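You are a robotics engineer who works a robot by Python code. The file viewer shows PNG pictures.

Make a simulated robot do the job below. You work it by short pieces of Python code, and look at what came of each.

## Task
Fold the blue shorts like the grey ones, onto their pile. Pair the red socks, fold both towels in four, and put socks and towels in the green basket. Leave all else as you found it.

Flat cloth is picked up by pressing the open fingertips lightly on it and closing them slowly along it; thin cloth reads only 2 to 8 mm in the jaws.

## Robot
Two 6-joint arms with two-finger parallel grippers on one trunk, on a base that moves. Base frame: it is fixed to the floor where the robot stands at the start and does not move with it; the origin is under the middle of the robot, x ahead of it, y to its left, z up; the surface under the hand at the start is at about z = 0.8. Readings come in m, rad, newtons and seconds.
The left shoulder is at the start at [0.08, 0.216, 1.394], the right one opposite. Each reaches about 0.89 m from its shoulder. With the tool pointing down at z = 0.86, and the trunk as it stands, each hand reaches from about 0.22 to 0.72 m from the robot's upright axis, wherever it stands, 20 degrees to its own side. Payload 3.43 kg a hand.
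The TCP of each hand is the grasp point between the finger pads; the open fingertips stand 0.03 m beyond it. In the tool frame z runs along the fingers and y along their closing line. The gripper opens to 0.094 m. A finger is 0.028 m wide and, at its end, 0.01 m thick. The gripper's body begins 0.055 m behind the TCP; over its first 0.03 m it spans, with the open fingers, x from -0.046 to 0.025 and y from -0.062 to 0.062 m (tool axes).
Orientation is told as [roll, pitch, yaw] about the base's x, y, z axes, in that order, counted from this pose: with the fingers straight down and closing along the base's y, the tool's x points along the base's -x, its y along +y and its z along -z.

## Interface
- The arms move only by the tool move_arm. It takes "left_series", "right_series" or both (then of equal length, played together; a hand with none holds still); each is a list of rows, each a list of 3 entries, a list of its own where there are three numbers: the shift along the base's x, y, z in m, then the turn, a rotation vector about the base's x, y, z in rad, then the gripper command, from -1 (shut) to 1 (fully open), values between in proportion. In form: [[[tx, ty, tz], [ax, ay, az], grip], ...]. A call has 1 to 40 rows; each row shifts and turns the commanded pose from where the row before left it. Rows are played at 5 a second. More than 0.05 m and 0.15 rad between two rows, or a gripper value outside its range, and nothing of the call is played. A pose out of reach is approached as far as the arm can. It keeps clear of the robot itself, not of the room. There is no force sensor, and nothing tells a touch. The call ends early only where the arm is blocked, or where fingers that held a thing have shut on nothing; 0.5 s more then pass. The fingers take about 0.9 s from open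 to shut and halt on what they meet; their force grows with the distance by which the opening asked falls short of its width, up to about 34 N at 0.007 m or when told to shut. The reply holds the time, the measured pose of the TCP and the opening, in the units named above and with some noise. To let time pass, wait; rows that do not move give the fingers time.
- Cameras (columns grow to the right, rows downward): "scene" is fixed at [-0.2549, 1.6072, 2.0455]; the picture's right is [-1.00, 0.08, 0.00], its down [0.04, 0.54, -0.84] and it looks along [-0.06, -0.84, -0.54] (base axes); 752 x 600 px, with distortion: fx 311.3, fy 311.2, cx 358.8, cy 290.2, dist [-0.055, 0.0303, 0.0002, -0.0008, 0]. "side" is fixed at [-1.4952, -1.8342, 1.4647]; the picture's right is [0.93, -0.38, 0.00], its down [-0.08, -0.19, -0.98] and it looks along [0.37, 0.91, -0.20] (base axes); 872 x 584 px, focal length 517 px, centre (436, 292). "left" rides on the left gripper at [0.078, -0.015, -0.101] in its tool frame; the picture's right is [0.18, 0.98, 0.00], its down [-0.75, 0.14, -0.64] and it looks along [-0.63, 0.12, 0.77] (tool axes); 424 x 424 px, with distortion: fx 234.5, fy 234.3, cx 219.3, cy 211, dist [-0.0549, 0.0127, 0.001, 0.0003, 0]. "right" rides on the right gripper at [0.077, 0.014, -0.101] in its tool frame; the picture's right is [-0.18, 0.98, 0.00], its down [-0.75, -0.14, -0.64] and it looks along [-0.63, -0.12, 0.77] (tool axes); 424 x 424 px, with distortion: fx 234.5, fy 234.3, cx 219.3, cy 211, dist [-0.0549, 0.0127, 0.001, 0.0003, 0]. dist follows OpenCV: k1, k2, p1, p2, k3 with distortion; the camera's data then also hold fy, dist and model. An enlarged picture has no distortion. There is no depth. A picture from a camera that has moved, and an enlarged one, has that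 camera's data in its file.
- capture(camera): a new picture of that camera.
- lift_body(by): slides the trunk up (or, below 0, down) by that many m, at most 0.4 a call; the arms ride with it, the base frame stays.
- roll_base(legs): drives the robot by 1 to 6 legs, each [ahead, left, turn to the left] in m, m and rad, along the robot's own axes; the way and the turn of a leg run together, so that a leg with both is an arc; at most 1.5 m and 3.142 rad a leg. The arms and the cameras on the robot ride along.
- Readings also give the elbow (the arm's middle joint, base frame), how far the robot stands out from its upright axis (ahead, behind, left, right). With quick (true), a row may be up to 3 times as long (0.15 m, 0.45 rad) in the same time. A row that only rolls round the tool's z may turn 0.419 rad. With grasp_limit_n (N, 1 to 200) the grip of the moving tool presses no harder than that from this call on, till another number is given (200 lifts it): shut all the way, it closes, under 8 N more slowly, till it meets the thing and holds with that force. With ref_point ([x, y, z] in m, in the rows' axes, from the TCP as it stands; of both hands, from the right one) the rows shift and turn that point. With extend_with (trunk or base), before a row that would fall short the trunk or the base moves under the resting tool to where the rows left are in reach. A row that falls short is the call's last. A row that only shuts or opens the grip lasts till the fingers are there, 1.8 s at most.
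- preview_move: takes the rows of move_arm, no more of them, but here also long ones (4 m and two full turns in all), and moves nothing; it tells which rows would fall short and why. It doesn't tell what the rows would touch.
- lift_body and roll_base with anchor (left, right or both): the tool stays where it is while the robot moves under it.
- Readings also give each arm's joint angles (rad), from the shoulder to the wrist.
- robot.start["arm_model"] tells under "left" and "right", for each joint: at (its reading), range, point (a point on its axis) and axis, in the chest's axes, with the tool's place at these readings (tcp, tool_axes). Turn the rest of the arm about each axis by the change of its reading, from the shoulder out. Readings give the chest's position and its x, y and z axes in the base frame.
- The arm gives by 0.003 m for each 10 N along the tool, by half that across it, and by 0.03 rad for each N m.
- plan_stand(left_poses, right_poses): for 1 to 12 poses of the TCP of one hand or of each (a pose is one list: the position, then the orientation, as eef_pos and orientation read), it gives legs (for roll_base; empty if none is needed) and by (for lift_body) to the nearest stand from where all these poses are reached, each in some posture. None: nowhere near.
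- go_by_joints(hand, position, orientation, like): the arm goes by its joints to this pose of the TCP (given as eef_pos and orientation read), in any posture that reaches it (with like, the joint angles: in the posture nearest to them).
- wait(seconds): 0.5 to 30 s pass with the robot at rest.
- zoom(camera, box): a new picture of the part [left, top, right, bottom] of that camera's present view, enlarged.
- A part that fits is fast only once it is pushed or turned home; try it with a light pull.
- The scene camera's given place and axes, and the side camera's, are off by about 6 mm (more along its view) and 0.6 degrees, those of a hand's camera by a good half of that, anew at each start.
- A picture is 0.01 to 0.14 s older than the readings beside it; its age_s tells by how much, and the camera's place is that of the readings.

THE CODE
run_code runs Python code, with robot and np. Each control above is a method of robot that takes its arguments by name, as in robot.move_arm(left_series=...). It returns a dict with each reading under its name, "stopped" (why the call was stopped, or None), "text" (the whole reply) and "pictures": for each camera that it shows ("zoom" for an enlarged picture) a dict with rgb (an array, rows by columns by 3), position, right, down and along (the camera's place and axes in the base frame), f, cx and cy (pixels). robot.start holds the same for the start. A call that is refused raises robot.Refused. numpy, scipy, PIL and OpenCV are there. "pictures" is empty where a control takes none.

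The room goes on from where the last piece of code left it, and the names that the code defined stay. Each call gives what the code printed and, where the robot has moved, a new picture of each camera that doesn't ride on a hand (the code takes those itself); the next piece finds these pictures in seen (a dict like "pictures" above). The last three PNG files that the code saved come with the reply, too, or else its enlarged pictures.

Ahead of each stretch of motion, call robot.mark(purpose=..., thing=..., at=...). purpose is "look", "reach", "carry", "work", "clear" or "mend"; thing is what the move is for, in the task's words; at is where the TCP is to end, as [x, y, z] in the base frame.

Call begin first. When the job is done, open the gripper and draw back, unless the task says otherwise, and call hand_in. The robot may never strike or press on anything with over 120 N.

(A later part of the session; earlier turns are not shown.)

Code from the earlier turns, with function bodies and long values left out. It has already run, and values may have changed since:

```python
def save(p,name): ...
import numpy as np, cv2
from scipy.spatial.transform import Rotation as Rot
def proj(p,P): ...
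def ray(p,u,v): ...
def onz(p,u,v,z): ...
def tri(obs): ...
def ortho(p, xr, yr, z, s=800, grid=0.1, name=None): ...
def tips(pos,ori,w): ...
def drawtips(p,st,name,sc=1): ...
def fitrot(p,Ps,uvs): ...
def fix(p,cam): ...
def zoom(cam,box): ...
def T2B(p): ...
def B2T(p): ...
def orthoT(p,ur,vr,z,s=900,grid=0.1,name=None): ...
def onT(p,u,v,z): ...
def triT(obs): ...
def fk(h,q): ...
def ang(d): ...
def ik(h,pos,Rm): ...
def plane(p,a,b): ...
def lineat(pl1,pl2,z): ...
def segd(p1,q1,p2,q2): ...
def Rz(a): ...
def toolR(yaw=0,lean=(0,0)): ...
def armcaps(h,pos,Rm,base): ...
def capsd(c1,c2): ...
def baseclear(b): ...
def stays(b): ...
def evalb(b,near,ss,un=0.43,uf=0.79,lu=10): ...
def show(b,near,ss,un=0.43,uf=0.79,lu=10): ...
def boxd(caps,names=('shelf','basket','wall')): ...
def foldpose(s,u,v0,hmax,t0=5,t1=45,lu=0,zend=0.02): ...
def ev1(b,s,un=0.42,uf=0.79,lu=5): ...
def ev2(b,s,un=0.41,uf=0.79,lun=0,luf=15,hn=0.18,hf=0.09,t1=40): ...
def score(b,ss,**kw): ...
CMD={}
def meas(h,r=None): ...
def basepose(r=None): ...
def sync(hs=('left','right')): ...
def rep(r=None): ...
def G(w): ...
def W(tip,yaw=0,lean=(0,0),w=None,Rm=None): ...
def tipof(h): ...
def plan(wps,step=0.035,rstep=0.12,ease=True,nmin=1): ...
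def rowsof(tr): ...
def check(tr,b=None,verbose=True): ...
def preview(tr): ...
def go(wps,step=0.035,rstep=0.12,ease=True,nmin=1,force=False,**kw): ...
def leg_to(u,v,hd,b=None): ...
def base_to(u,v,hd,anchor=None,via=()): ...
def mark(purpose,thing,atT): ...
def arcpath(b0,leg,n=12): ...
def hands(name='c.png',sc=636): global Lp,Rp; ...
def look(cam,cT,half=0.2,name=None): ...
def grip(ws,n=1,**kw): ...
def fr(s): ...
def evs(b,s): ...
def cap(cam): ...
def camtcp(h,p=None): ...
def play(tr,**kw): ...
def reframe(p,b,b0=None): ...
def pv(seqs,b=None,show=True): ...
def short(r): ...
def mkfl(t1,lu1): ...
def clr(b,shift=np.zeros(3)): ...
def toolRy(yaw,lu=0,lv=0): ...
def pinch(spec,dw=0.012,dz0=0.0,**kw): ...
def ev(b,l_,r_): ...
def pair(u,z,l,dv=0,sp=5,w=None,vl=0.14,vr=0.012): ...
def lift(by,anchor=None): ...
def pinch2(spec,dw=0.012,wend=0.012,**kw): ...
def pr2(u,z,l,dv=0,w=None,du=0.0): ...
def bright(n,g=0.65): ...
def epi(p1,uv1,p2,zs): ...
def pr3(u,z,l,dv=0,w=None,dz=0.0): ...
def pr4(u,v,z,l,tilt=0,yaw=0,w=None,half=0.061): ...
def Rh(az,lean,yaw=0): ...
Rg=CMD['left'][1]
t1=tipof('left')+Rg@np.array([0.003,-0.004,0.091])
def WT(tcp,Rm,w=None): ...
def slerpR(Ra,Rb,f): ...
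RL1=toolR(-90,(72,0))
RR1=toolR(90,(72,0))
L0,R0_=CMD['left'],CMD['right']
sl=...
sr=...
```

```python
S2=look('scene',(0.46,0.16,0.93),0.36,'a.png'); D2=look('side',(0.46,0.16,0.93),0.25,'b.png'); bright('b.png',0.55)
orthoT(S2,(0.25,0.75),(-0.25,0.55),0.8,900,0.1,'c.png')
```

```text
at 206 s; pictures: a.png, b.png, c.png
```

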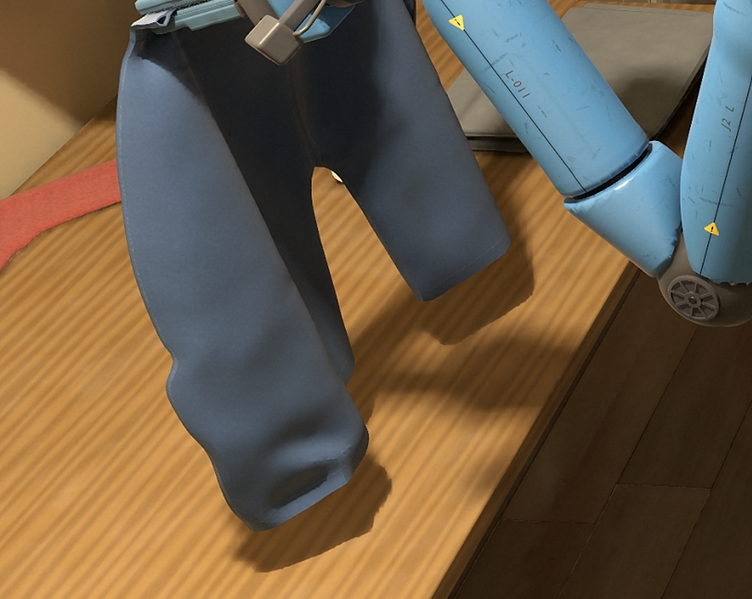

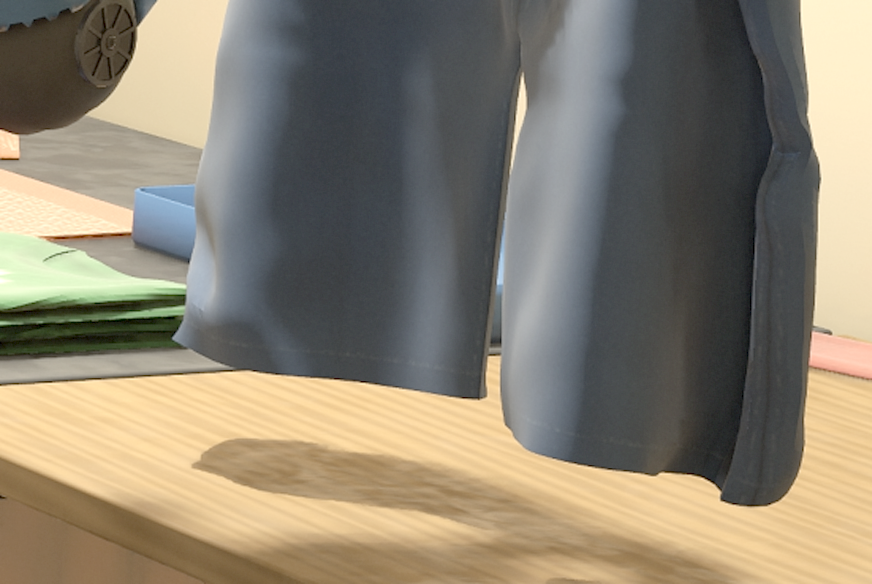

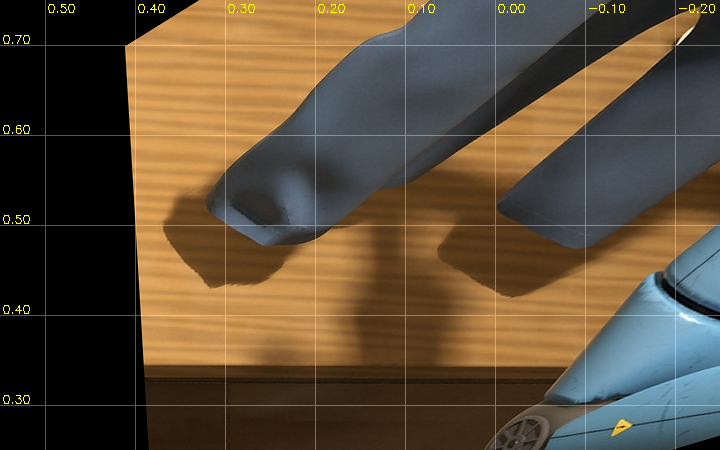

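```python
print(triT([(S2,350,378),(D2,485,398)]),triT([(S2,352,480),(D2,175,338)]),triT([(S2,500,255),(D2,510,432)]))
for z in (0.855,0.87):
    print(z,'scene',[onT(S2,*q,z).round(3)[:2] for q in [(424,300),(470,277),(508,245),(350,378),(367,440),(350,482),(300,510),(255,531)]])
    print(z,'side',[onT(D2,*q,z).round(3)[:2] for q in [(503,425),(560,462),(658,473),(722,500),(780,503),(800,470),(485,398),(300,375),(175,338)]])
```

```text
(array([0.5029, 0.1778, 0.8597]), array([0.0089, 0.0089])) (array([0.4224, 0.3284, 0.8707]), array([0.0012, 0.0012])) (array([0.4115, 0.0336, 0.8867]), array([0., 0.]))
0.855 scene [array([0.479, 0.067]), array([0.45 , 0.029]), array([ 0.434, -0.025]), array([0.496, 0.183]), array([0.443, 0.263]), array([0.433, 0.316]), array([0.459, 0.351]), array([0.484, 0.377])]
0.855 side [array([0.509, 0.161]), array([0.483, 0.083]), array([0.516, 0.05 ]), array([ 0.508, -0.005]), array([ 0.532, -0.018]), array([0.591, 0.037]), array([0.542, 0.218]), array([0.479, 0.292]), array([0.469, 0.393])]
0.87 scene [array([0.467, 0.085]), array([0.439, 0.048]), array([ 0.423, -0.005]), array([0.484, 0.2  ]), array([0.432, 0.279]), array([0.422, 0.331]), array([0.448, 0.366]), array([0.472, 0.392])]
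0.87 side [array([0.466, 0.107]), array([0.441, 0.031]), array([ 0.473, -0.001]), array([ 0.465, -0.055]), array([ 0.488, -0.067]), array([ 0.546, -0.013]), array([0.498, 0.163]), array([0.437, 0.235]), array([0.427, 0.334])]
at 206 s; pictures: none, as the robot has not moved
```

```python
def pw(u,z,l,vc=0.16,half=0.1465,du=0.0,w=None,sp=0):
    return W((u,vc+half,z),-90,(l,-sp),w),W((u+du,vc-half,z),90,(l,sp),w)
b1=(-0.29,0.15,0,1.459); b2=(-0.29,0.15,0,1.385); b3=(0.095,0.15,0,1.385)
for b,args in [(b2,(0.295,1.15,60)),(b2,(0.295,1.05,42)),(b2,(0.31,0.96,22)),(b2,(0.335,0.90,12)),(b3,(0.72,0.90,12)),(b3,(0.738,0.812,8)),(b3,(0.738,0.812,0)),(b3,(0.78,0.815,12))]:
    l_,r_=pw(*args); print(args,ev(b,l_,r_),short(pv({'left':[l_],'right':[r_]},b=b,show=False)))
```

```text
(0.295, 1.15, 60) [0.203 0.217 0.193 0.149 0.08  0.57  0.443 0.366] []
(0.295, 1.05, 42) [0.406 0.405 0.193 0.153 0.082 0.572 0.451 0.301] []
(0.31, 0.96, 22) [0.29  0.292 0.193 0.179 0.083 0.534 0.413 0.231] []
(0.335, 0.9, 12) [0.345 0.349 0.193 0.2   0.084 0.513 0.385 0.17 ] []
(0.72, 0.9, 12) [0.345 0.349 0.193 0.2   0.084 0.284 0.062 0.159] []
(0.738, 0.812, 8) [0.408 0.39  0.193 0.205 0.084 0.258 0.093 0.075] []
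(0.738, 0.812, 0) [0.196 0.179 0.193 0.207 0.084 0.242 0.081 0.082] []
(0.78, 0.815, 12) [0.234 0.217 0.193 0.207 0.084 0.224 0.086 0.074] []
at 206 s; pictures: scene, side
```

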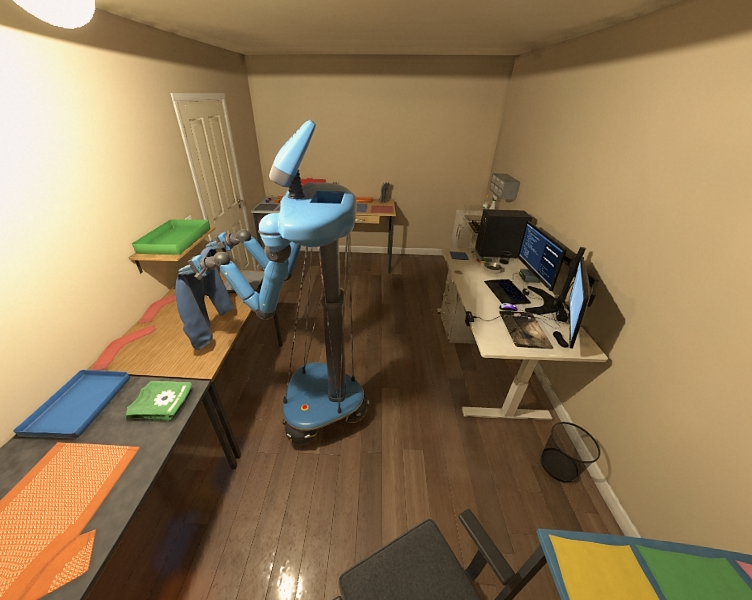

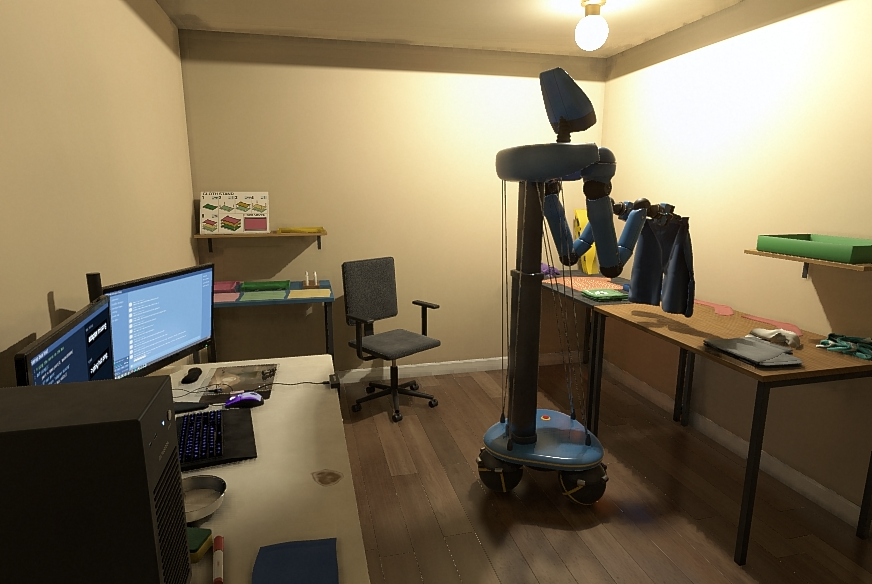

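```python
mark('work','lay the blue shorts flat on the table',(0.735,0.306,0.842))
base_to(-0.31,0.135,0); lift(-0.072)
print(tipof('left'),tipof('right'))
ps=[pw(0.285,1.13,56),pw(0.29,1.04,40),pw(0.30,0.96,22),pw(0.325,0.905,12,du=-0.005)]
sq={'left':[p[0] for p in ps],'right':[p[1] for p in ps]}
print(short(pv(sq,show=False)))
r=go(sq,step=0.035)
Sz=look('scene',(0.35,0.16,0.8),0.42,'a.png'); Dz=look('side',(0.35,0.16,0.72),0.45,'b.png'); bright('b.png',0.6); hands()
```

```text
t 207.9 stopped: None  base u -0.309 v 0.132 hd -0.2 chest 1.459
  left tcp [0.268  0.3024 1.3124] err [0. 0. 0.] rot err 0.000 z [ 0.95  0.   -0.31] w 0.0064
  right tcp [0.2658 0.0181 1.3134] err [0. 0. 0.] rot err 0.000 z [ 0.95 -0.   -0.31] w 0.0072
t 209.8 stopped: None  base u -0.309 v 0.134 hd -0.2 chest 1.387
  left tcp [0.2631 0.3022 1.2428] err [0. 0. 0.] rot err 0.000 z [ 0.95  0.   -0.31] w 0.0064
  right tcp [0.2609 0.0186 1.2433] err [0. 0. 0.] rot err 0.000 z [ 0.95 -0.01 -0.31] w 0.0072
[0.2916 0.3022 1.2335] [0.2895 0.0184 1.234 ]
[]
rows 11 {'ml': (0.141, 0), 'mr': (0.181, 0), 'arms': (0.182, 0), 'stay': (0.081, 3), 'box': (0.397, 11), 'low': (0.177, 11)}
t 214.1 stopped: None  base u -0.309 v 0.134 hd -0.2 chest 1.387
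  left tcp [0.3191 0.3072 0.9344] err [0.0004 0.0007 0.0001] rot err 0.004 z [ 0.21  0.   -0.98] w 0.0064
  right tcp [0.3142 0.0138 0.9345] err [0.0005 0.0003 0.0002] rot err 0.005 z [ 0.21  0.   -0.98] w 0.0048
at 217 s; pictures: scene, side, a.png, b.png, c.png
```

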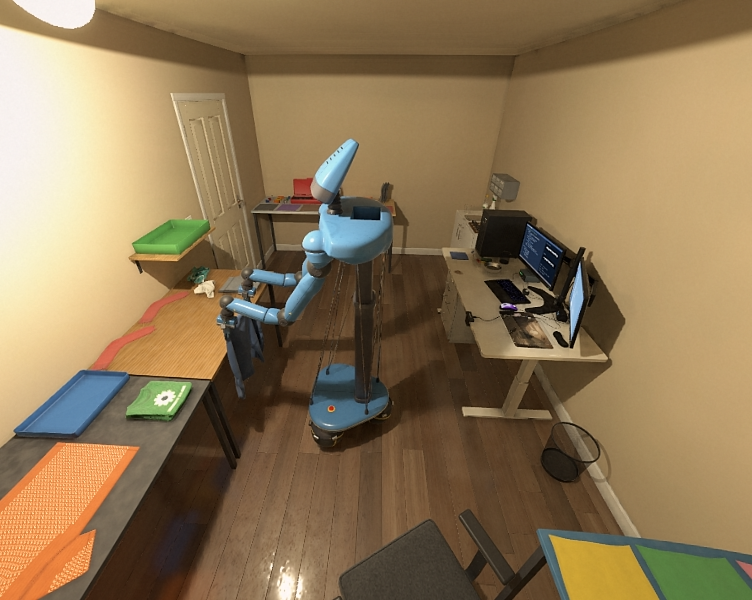

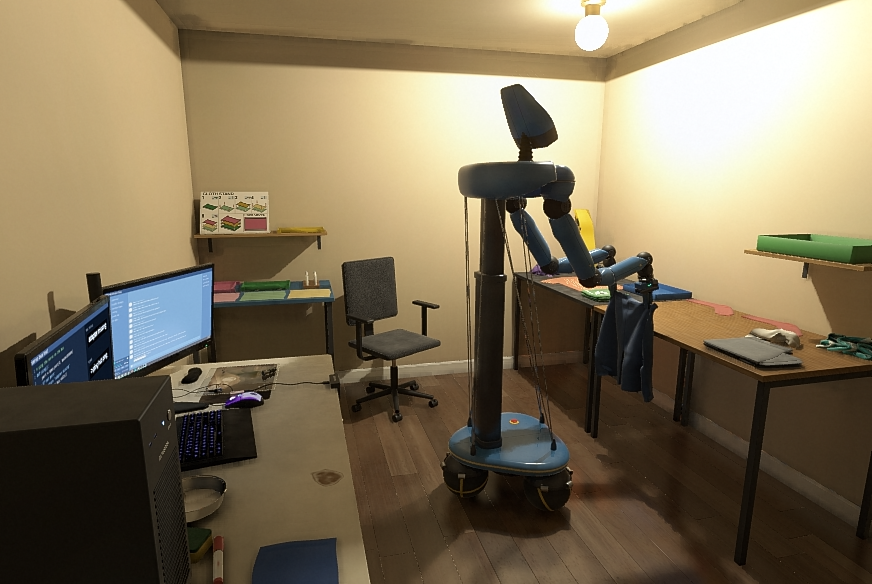

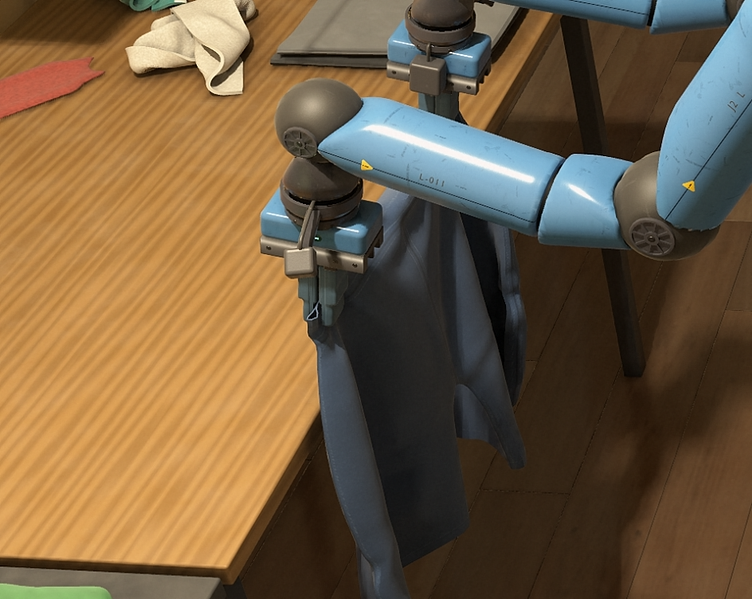

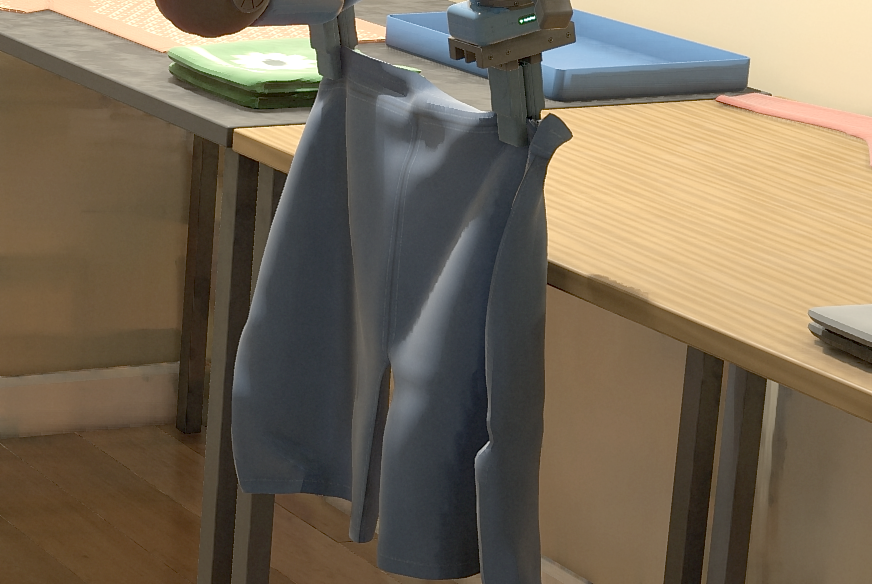

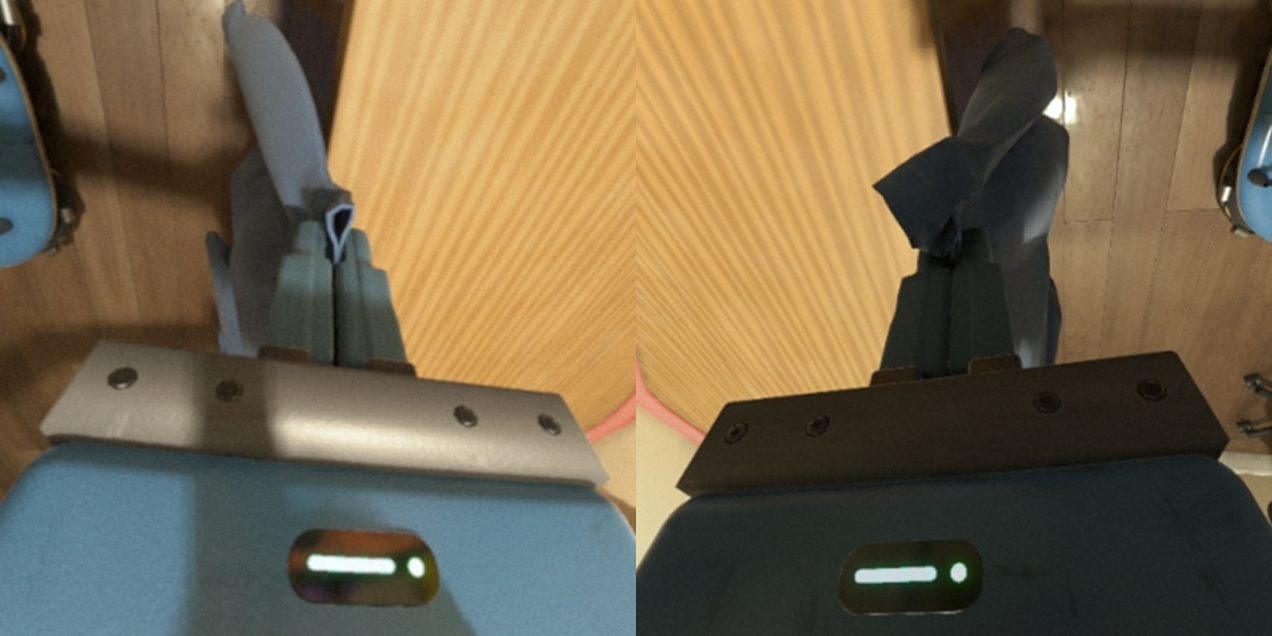

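```python
base_to(0.085,0.134,0)
print(tipof('left'),tipof('right'))
Sz=look('scene',(0.52,0.16,0.8),0.42,'a.png'); Dz=look('side',(0.5,0.16,0.8),0.45,'b.png'); bright('b.png',0.6); hands()
```

```text
t 225.0 stopped: None  base u 0.095 v 0.138 hd 0.8 chest 1.387
  left tcp [0.7138 0.3175 0.9351] err [0. 0. 0.] rot err 0.000 z [ 0.21  0.01 -0.98] w 0.0064
  right tcp [0.713  0.0241 0.9355] err [0. 0. 0.] rot err 0.000 z [ 0.21  0.01 -0.98] w 0.0048
[0.7201 0.3176 0.9058] [0.7192 0.0243 0.9061]
at 225 s; pictures: scene, side, a.png, b.png, c.png
```

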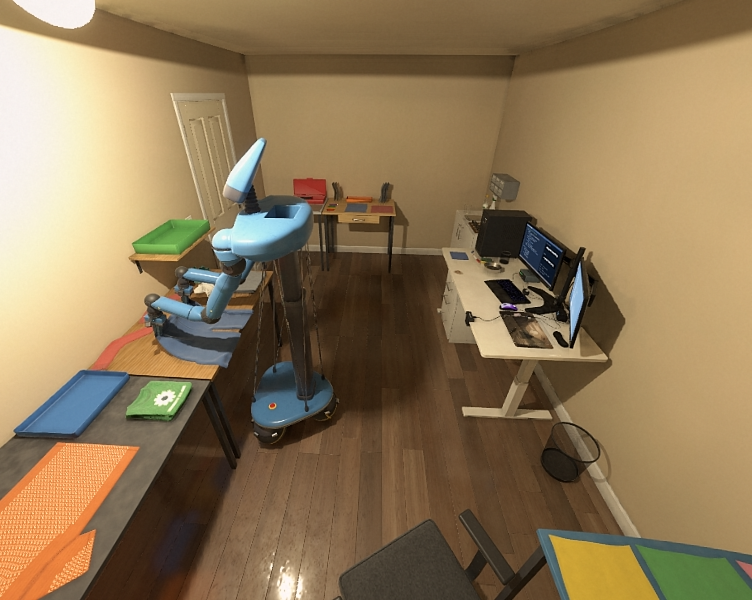

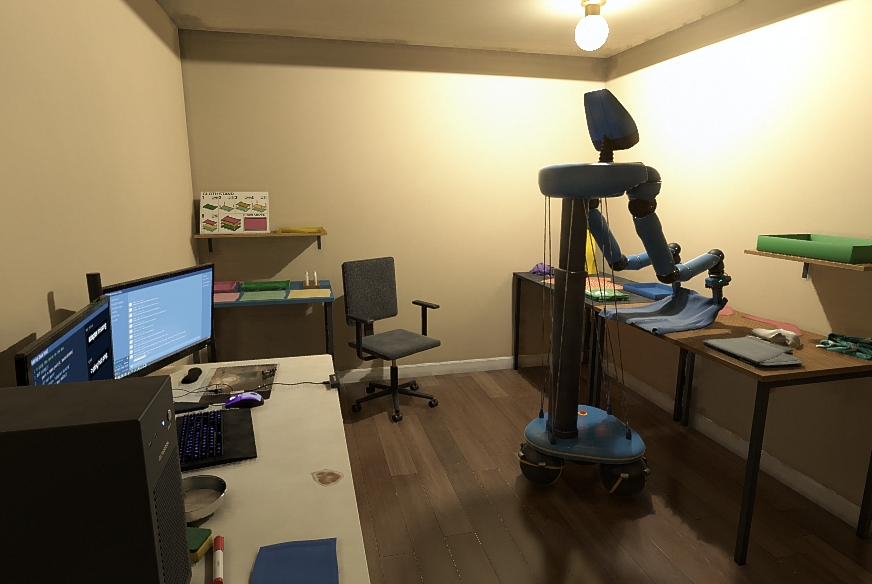

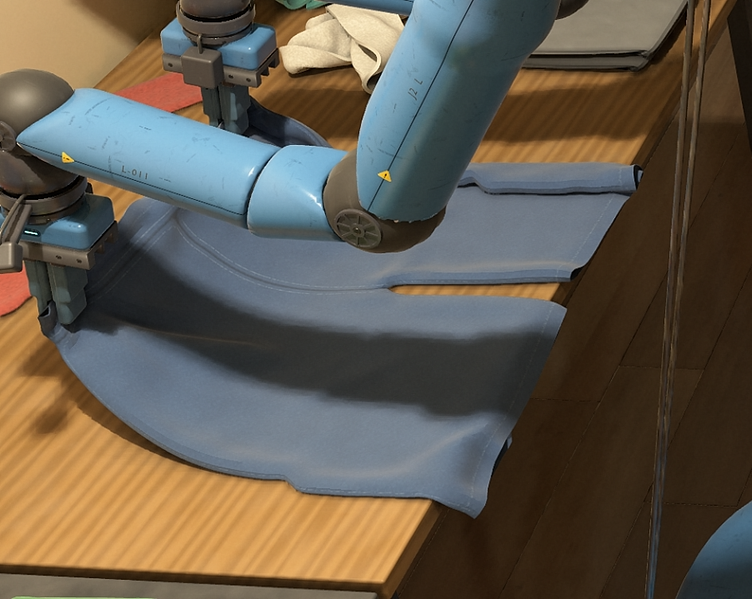

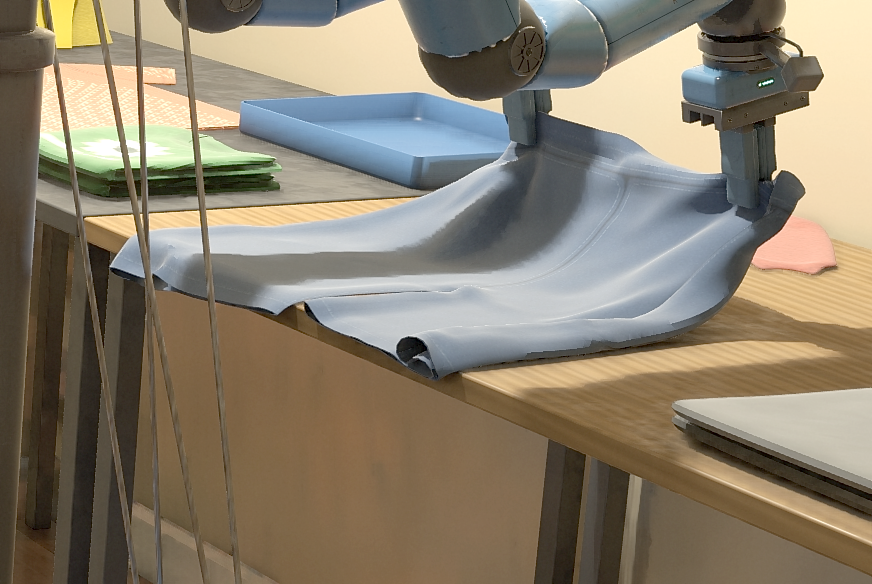

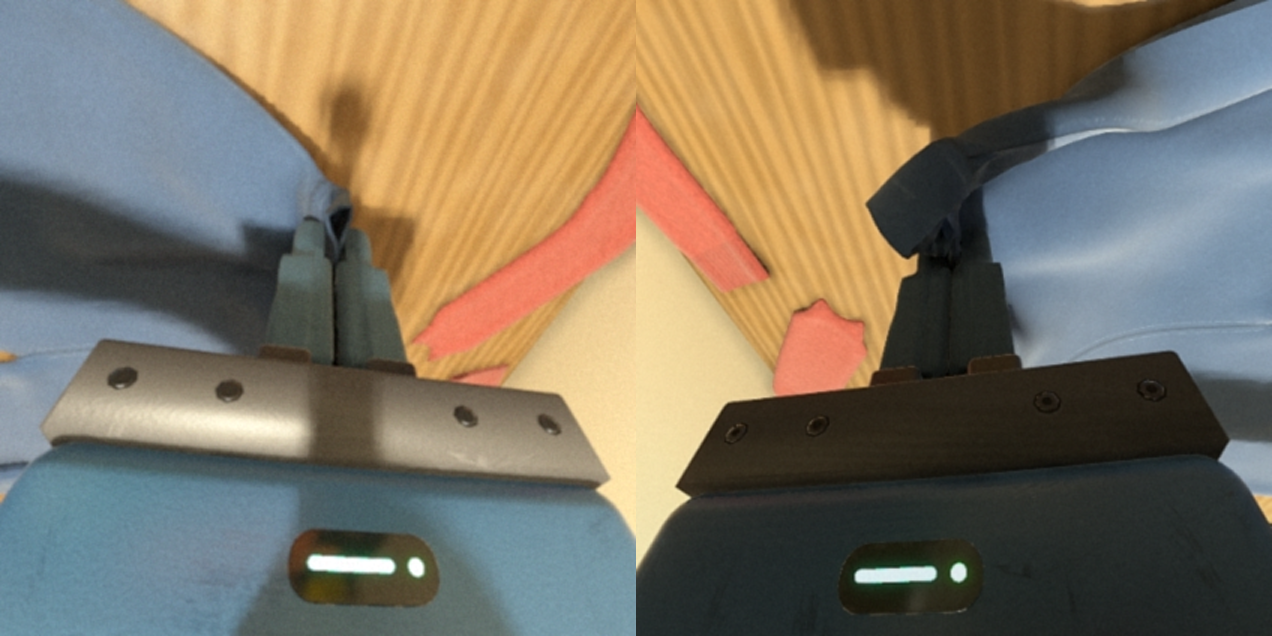

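```python
orthoT(Sz,(0.25,0.9),(-0.3,0.55),0.803,1000,0.05,'a.png')
for nm,a,b in [('N inner hem',(571,281),(308,305)),('N outer roll',(640,185),(437,379)),('F inner hem',(566,307),(280,314)),('F outer hem',(476,517),(111,269)),('crotch',(390,288),(450,288))]:
    print(nm,triT([(Sz,*a),(Dz,*b)]))
```

```text
N inner hem (array([0.3335, 0.1257, 0.8052]), array([0.0032, 0.0032]))
N outer roll (array([ 0.3286, -0.0621,  0.7884]), array([0.0032, 0.0032]))
F inner hem (array([0.3283, 0.1546, 0.7917]), array([0.0001, 0.0001]))
F outer hem (array([0.3163, 0.4196, 0.7703]), array([0.0007, 0.0007]))
crotch (array([0.5102, 0.153 , 0.8058]), array([0.0009, 0.0009]))
at 225 s; pictures: a.png
```

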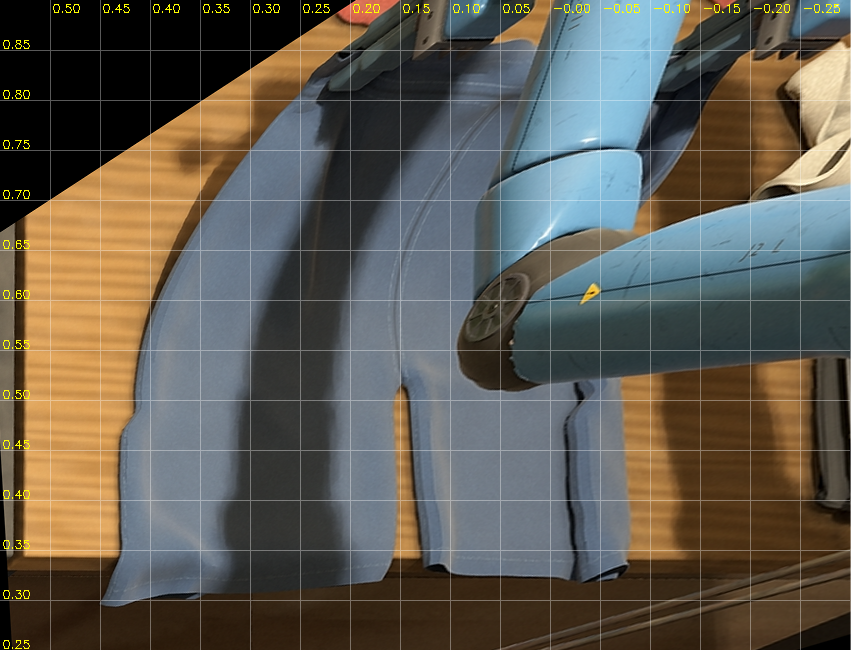

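```python
sl=[W((0.737,0.313,0.86),-90,(6,0)),W((0.75,0.305,0.813),-90,(0,0))]
sr=[W((0.727,0.023,0.86),90,(6,0)),W((0.733,0.017,0.813),90,(0,0))]
print(short(pv({'left':sl,'right':sr},show=False)))
r=go({'left':sl,'right':sr},step=0.025)
Sz=look('scene',(0.56,0.16,0.8),0.42); orthoT(Sz,(0.25,0.9),(-0.3,0.55),0.803,1000,0.05,'a.png'); Dz=look('side',(0.55,0.05,0.8),0.3,'b.png'); bright('b.png',0.7); hands()
```

```text
[]
rows 5 {'ml': (0.096, 5), 'mr': (0.214, 5), 'arms': (0.188, 5), 'stay': (0.084, 5), 'box': (0.065, 1), 'low': (0.083, 5)}
t 227.8 stopped: None  base u 0.095 v 0.138 hd 0.8 chest 1.387
  left tcp [0.7508 0.3052 0.8427] err [ 0.0008  0.0002 -0.0003] rot err 0.002 z [-0.  0. -1.] w 0.0064
  right tcp [0.733  0.0171 0.8424] err [-0.      0.0001 -0.0006] rot err 0.000 z [ 0.  0. -1.] w 0.0048
at 228 s; pictures: scene, side, a.png, b.png, c.png
```

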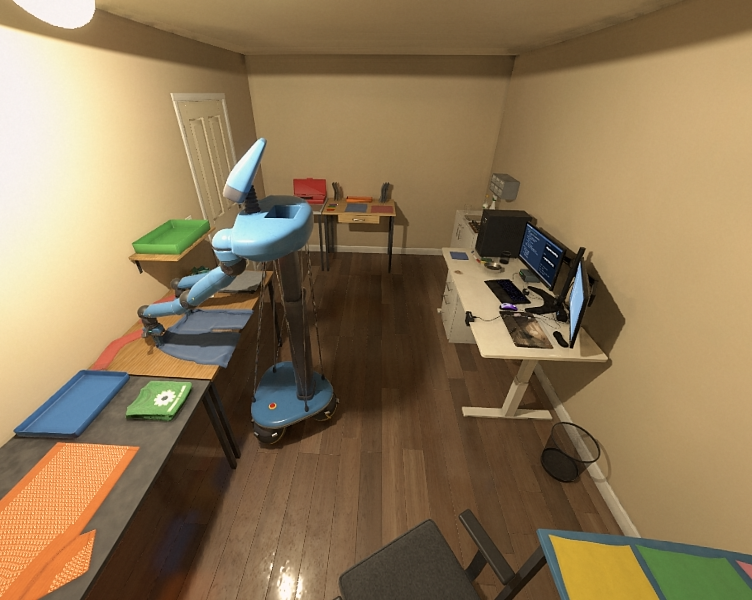

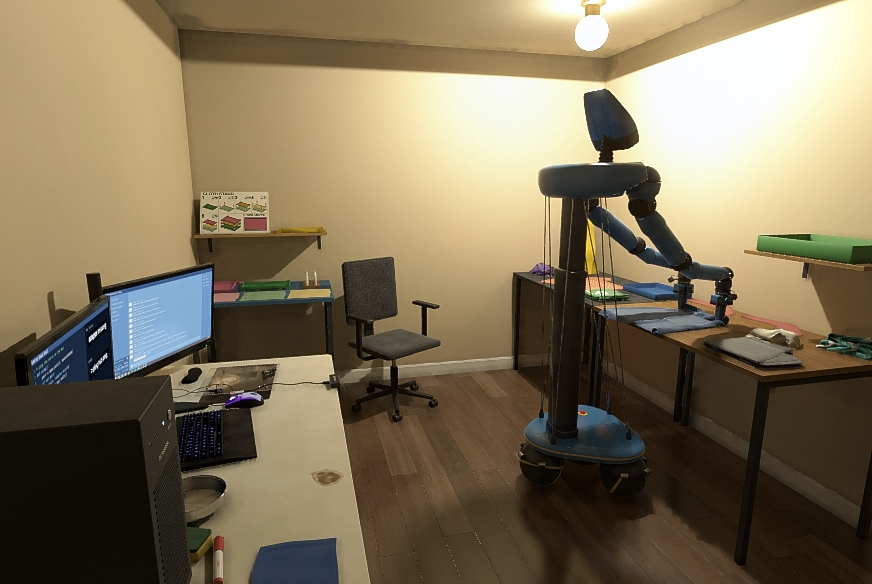

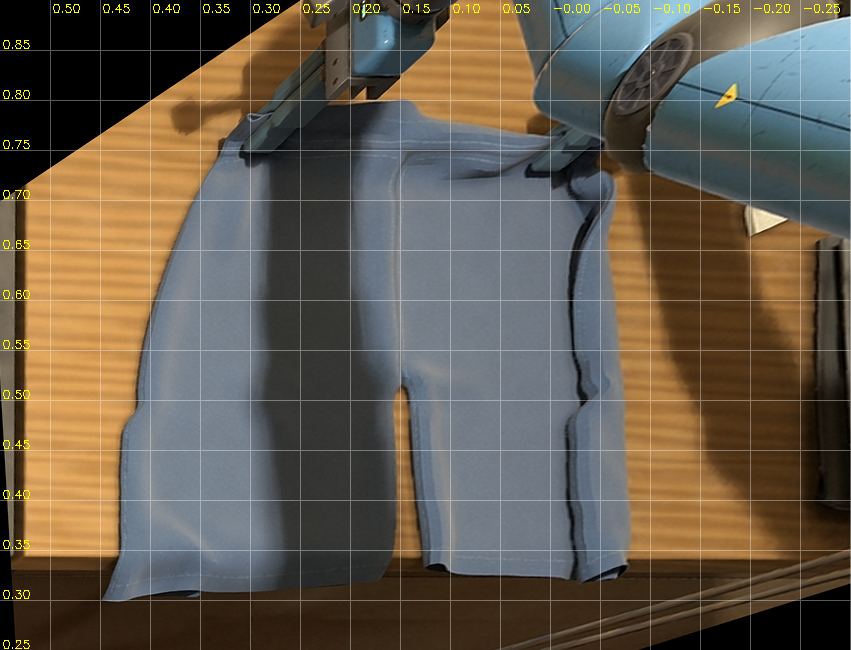

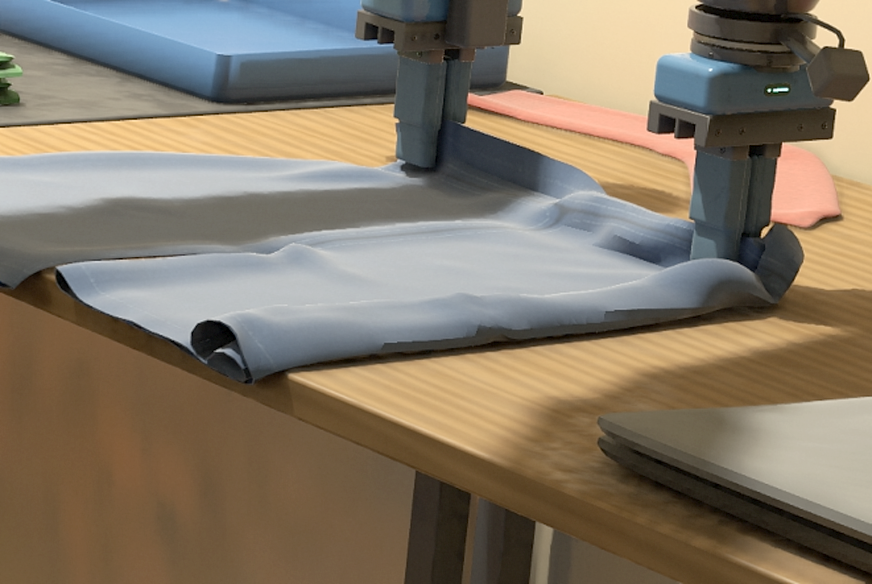

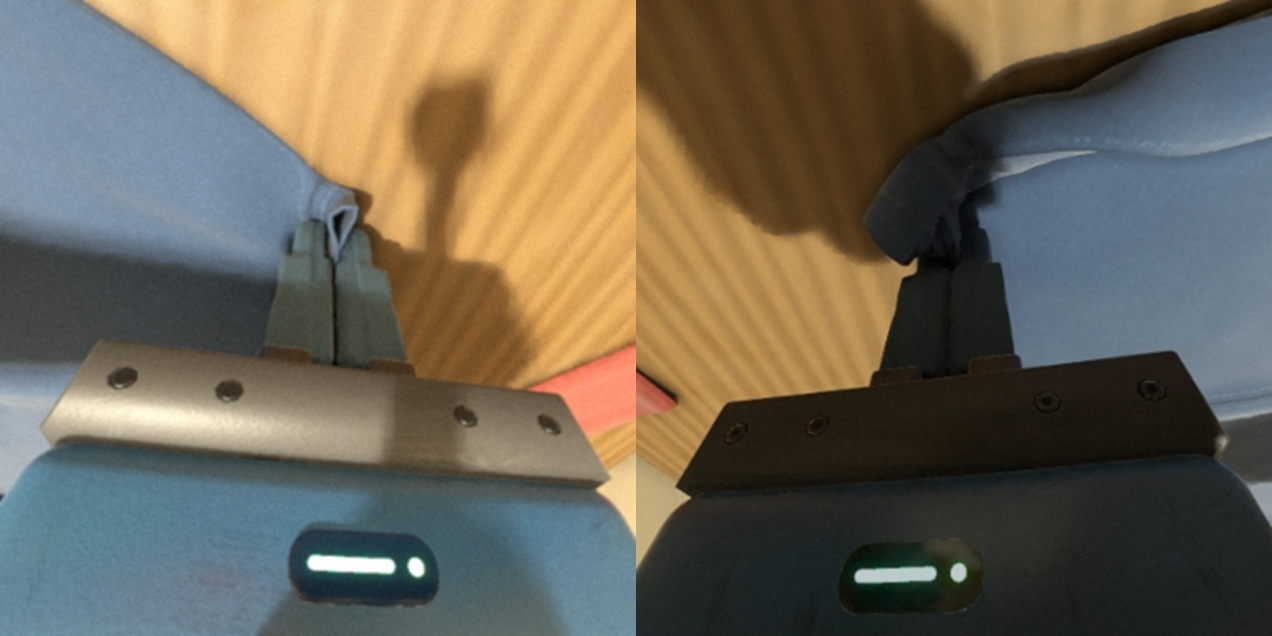

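```python
mark('work','smooth the rolled side seam of the blue shorts',(0.70,-0.08,0.84))
r=go({'right':[W((0.745,0.017,0.815),90,(0,0),0.09)]},ease=False)
Sz=look('scene',(0.56,0.06,0.8),0.33); orthoT(Sz,(0.25,0.9),(-0.3,0.35),0.803,1000,0.05,'a.png'); Dz=look('side',(0.55,0.0,0.8),0.26,'b.png'); bright('b.png',0.7); hands()
```

```text
rows 5 {'ml': (0.096, 0), 'mr': (0.141, 5), 'arms': (0.188, 0), 'stay': (0.084, 5), 'box': (0.078, 5), 'low': (0.083, 5)}
t 229.1 stopped: None  base u 0.095 v 0.138 hd 0.8 chest 1.387
  left tcp [0.7509 0.3052 0.8427] err [ 0.0009  0.0002 -0.0003] rot err 0.002 z [-0.  0. -1.] w 0.0064
  right tcp [0.7451 0.0171 0.8443] err [ 0.0001  0.0001 -0.0007] rot err 0.000 z [ 0.  0. -1.] w 0.0904
at 229 s; pictures: scene, side, a.png, b.png, c.png
```

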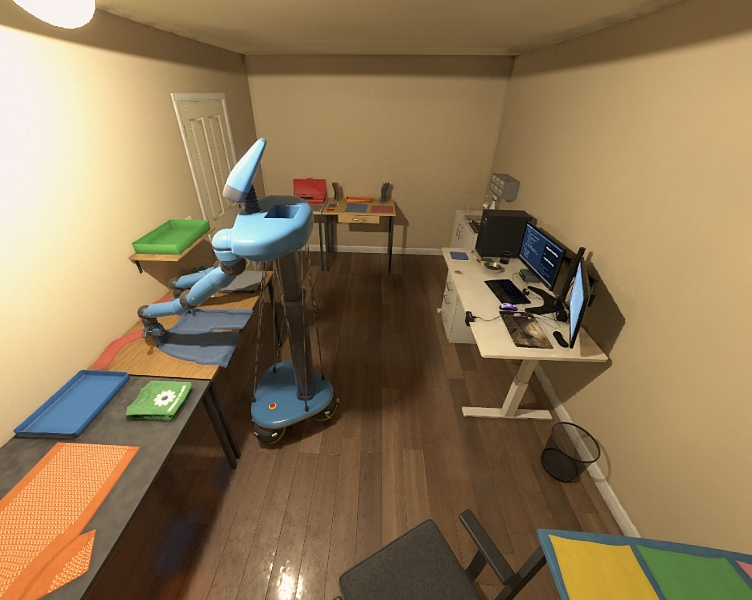

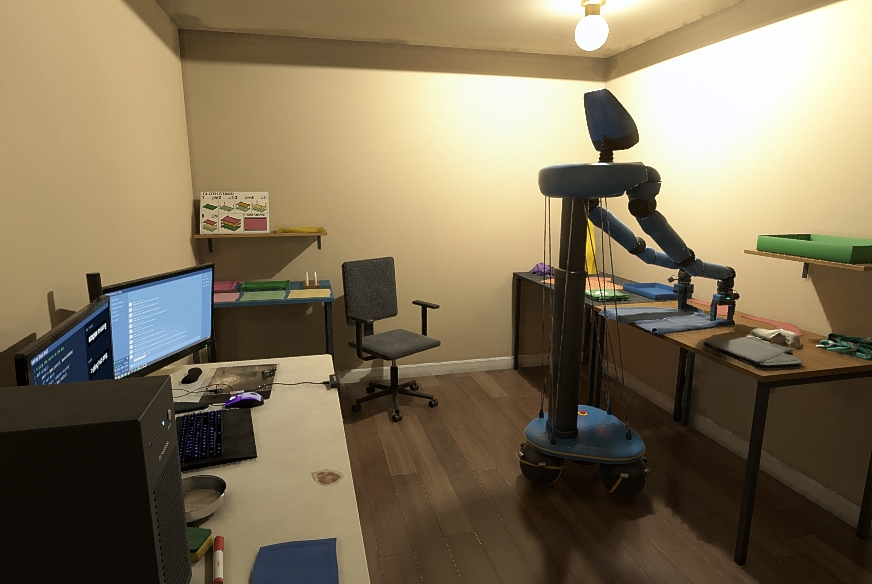

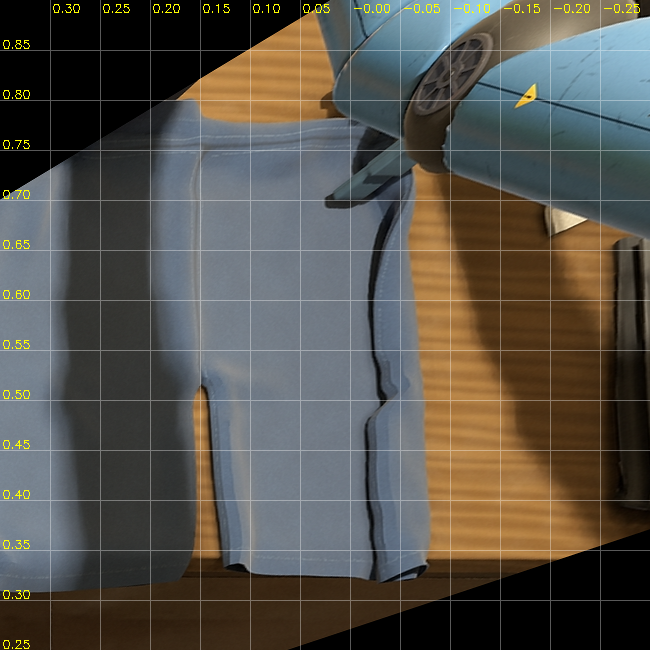

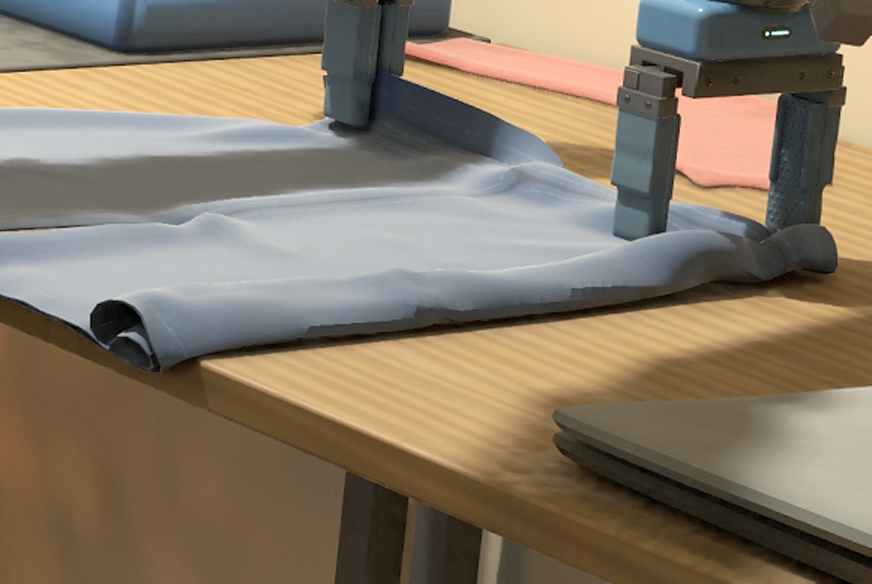

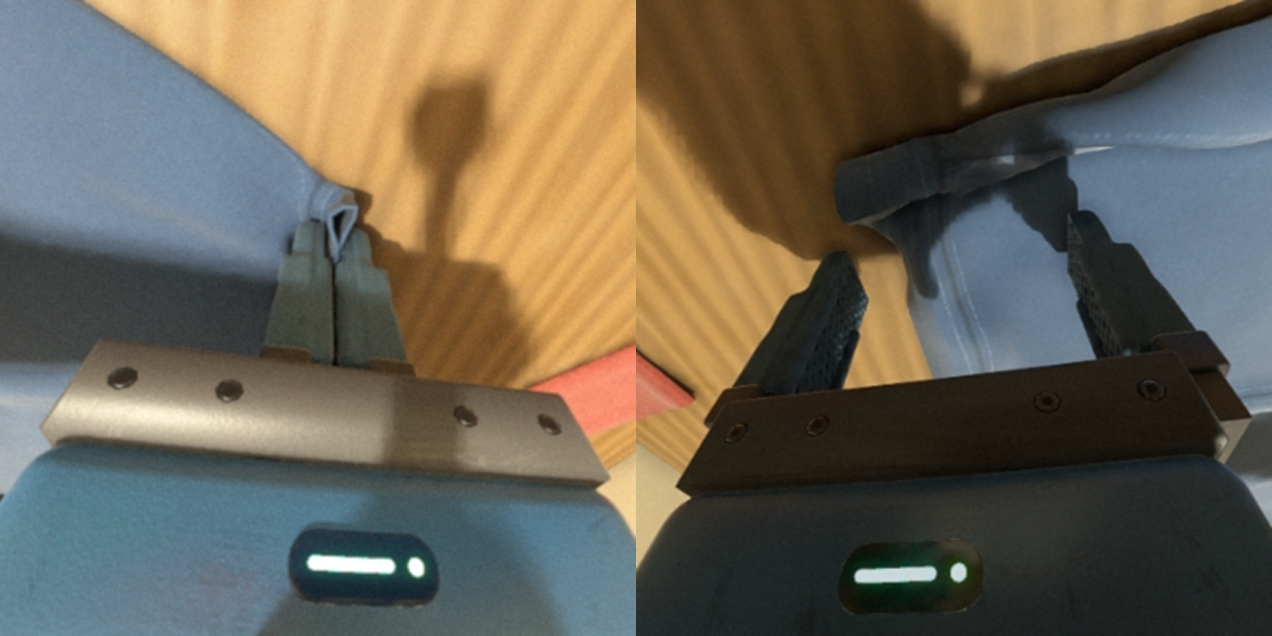

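```python
sr=[W((0.705,0.008,0.812),90,(0,0),0.09),W((0.695,-0.02,0.818),90,(0,0)),W((0.693,-0.04,0.821),90,(0,0)),W((0.69,-0.055,0.812),90,(0,0))]
print(short(pv({'right':sr},show=False)))
r=go({'right':sr},step=0.018)
def view(c=(0.56,0.06,0.8),h=0.33,ur=(0.25,0.9),vr=(-0.3,0.35),cs=None,hs=0.26,hand=True):
    global Sz,Dz
    Sz=look('scene',c,h); orthoT(Sz,ur,vr,0.803,int(min(1400,800/max(ur[1]-ur[0],vr[1]-vr[0]))),0.05,'a.png'); Dz=look('side',cs or c,hs,'b.png'); bright('b.png',0.7)
    if hand: hands()
view()
```

```text
[]
rows 8 {'ml': (0.096, 0), 'mr': (0.141, 0), 'arms': (0.188, 0), 'stay': (0.084, 8), 'box': (0.066, 6), 'low': (0.082, 8)}
t 231.4 stopped: None  base u 0.095 v 0.138 hd 0.7 chest 1.387
  left tcp [0.7507 0.3052 0.8428] err [ 0.0007  0.0002 -0.0002] rot err 0.002 z [-0.  0. -1.] w 0.0064
  right tcp [ 0.6894 -0.0549  0.841 ] err [-0.0006  0.0001 -0.001 ] rot err 0.003 z [ 0.  0. -1.] w 0.0888
at 231 s; pictures: scene, side, a.png, b.png, c.png
```

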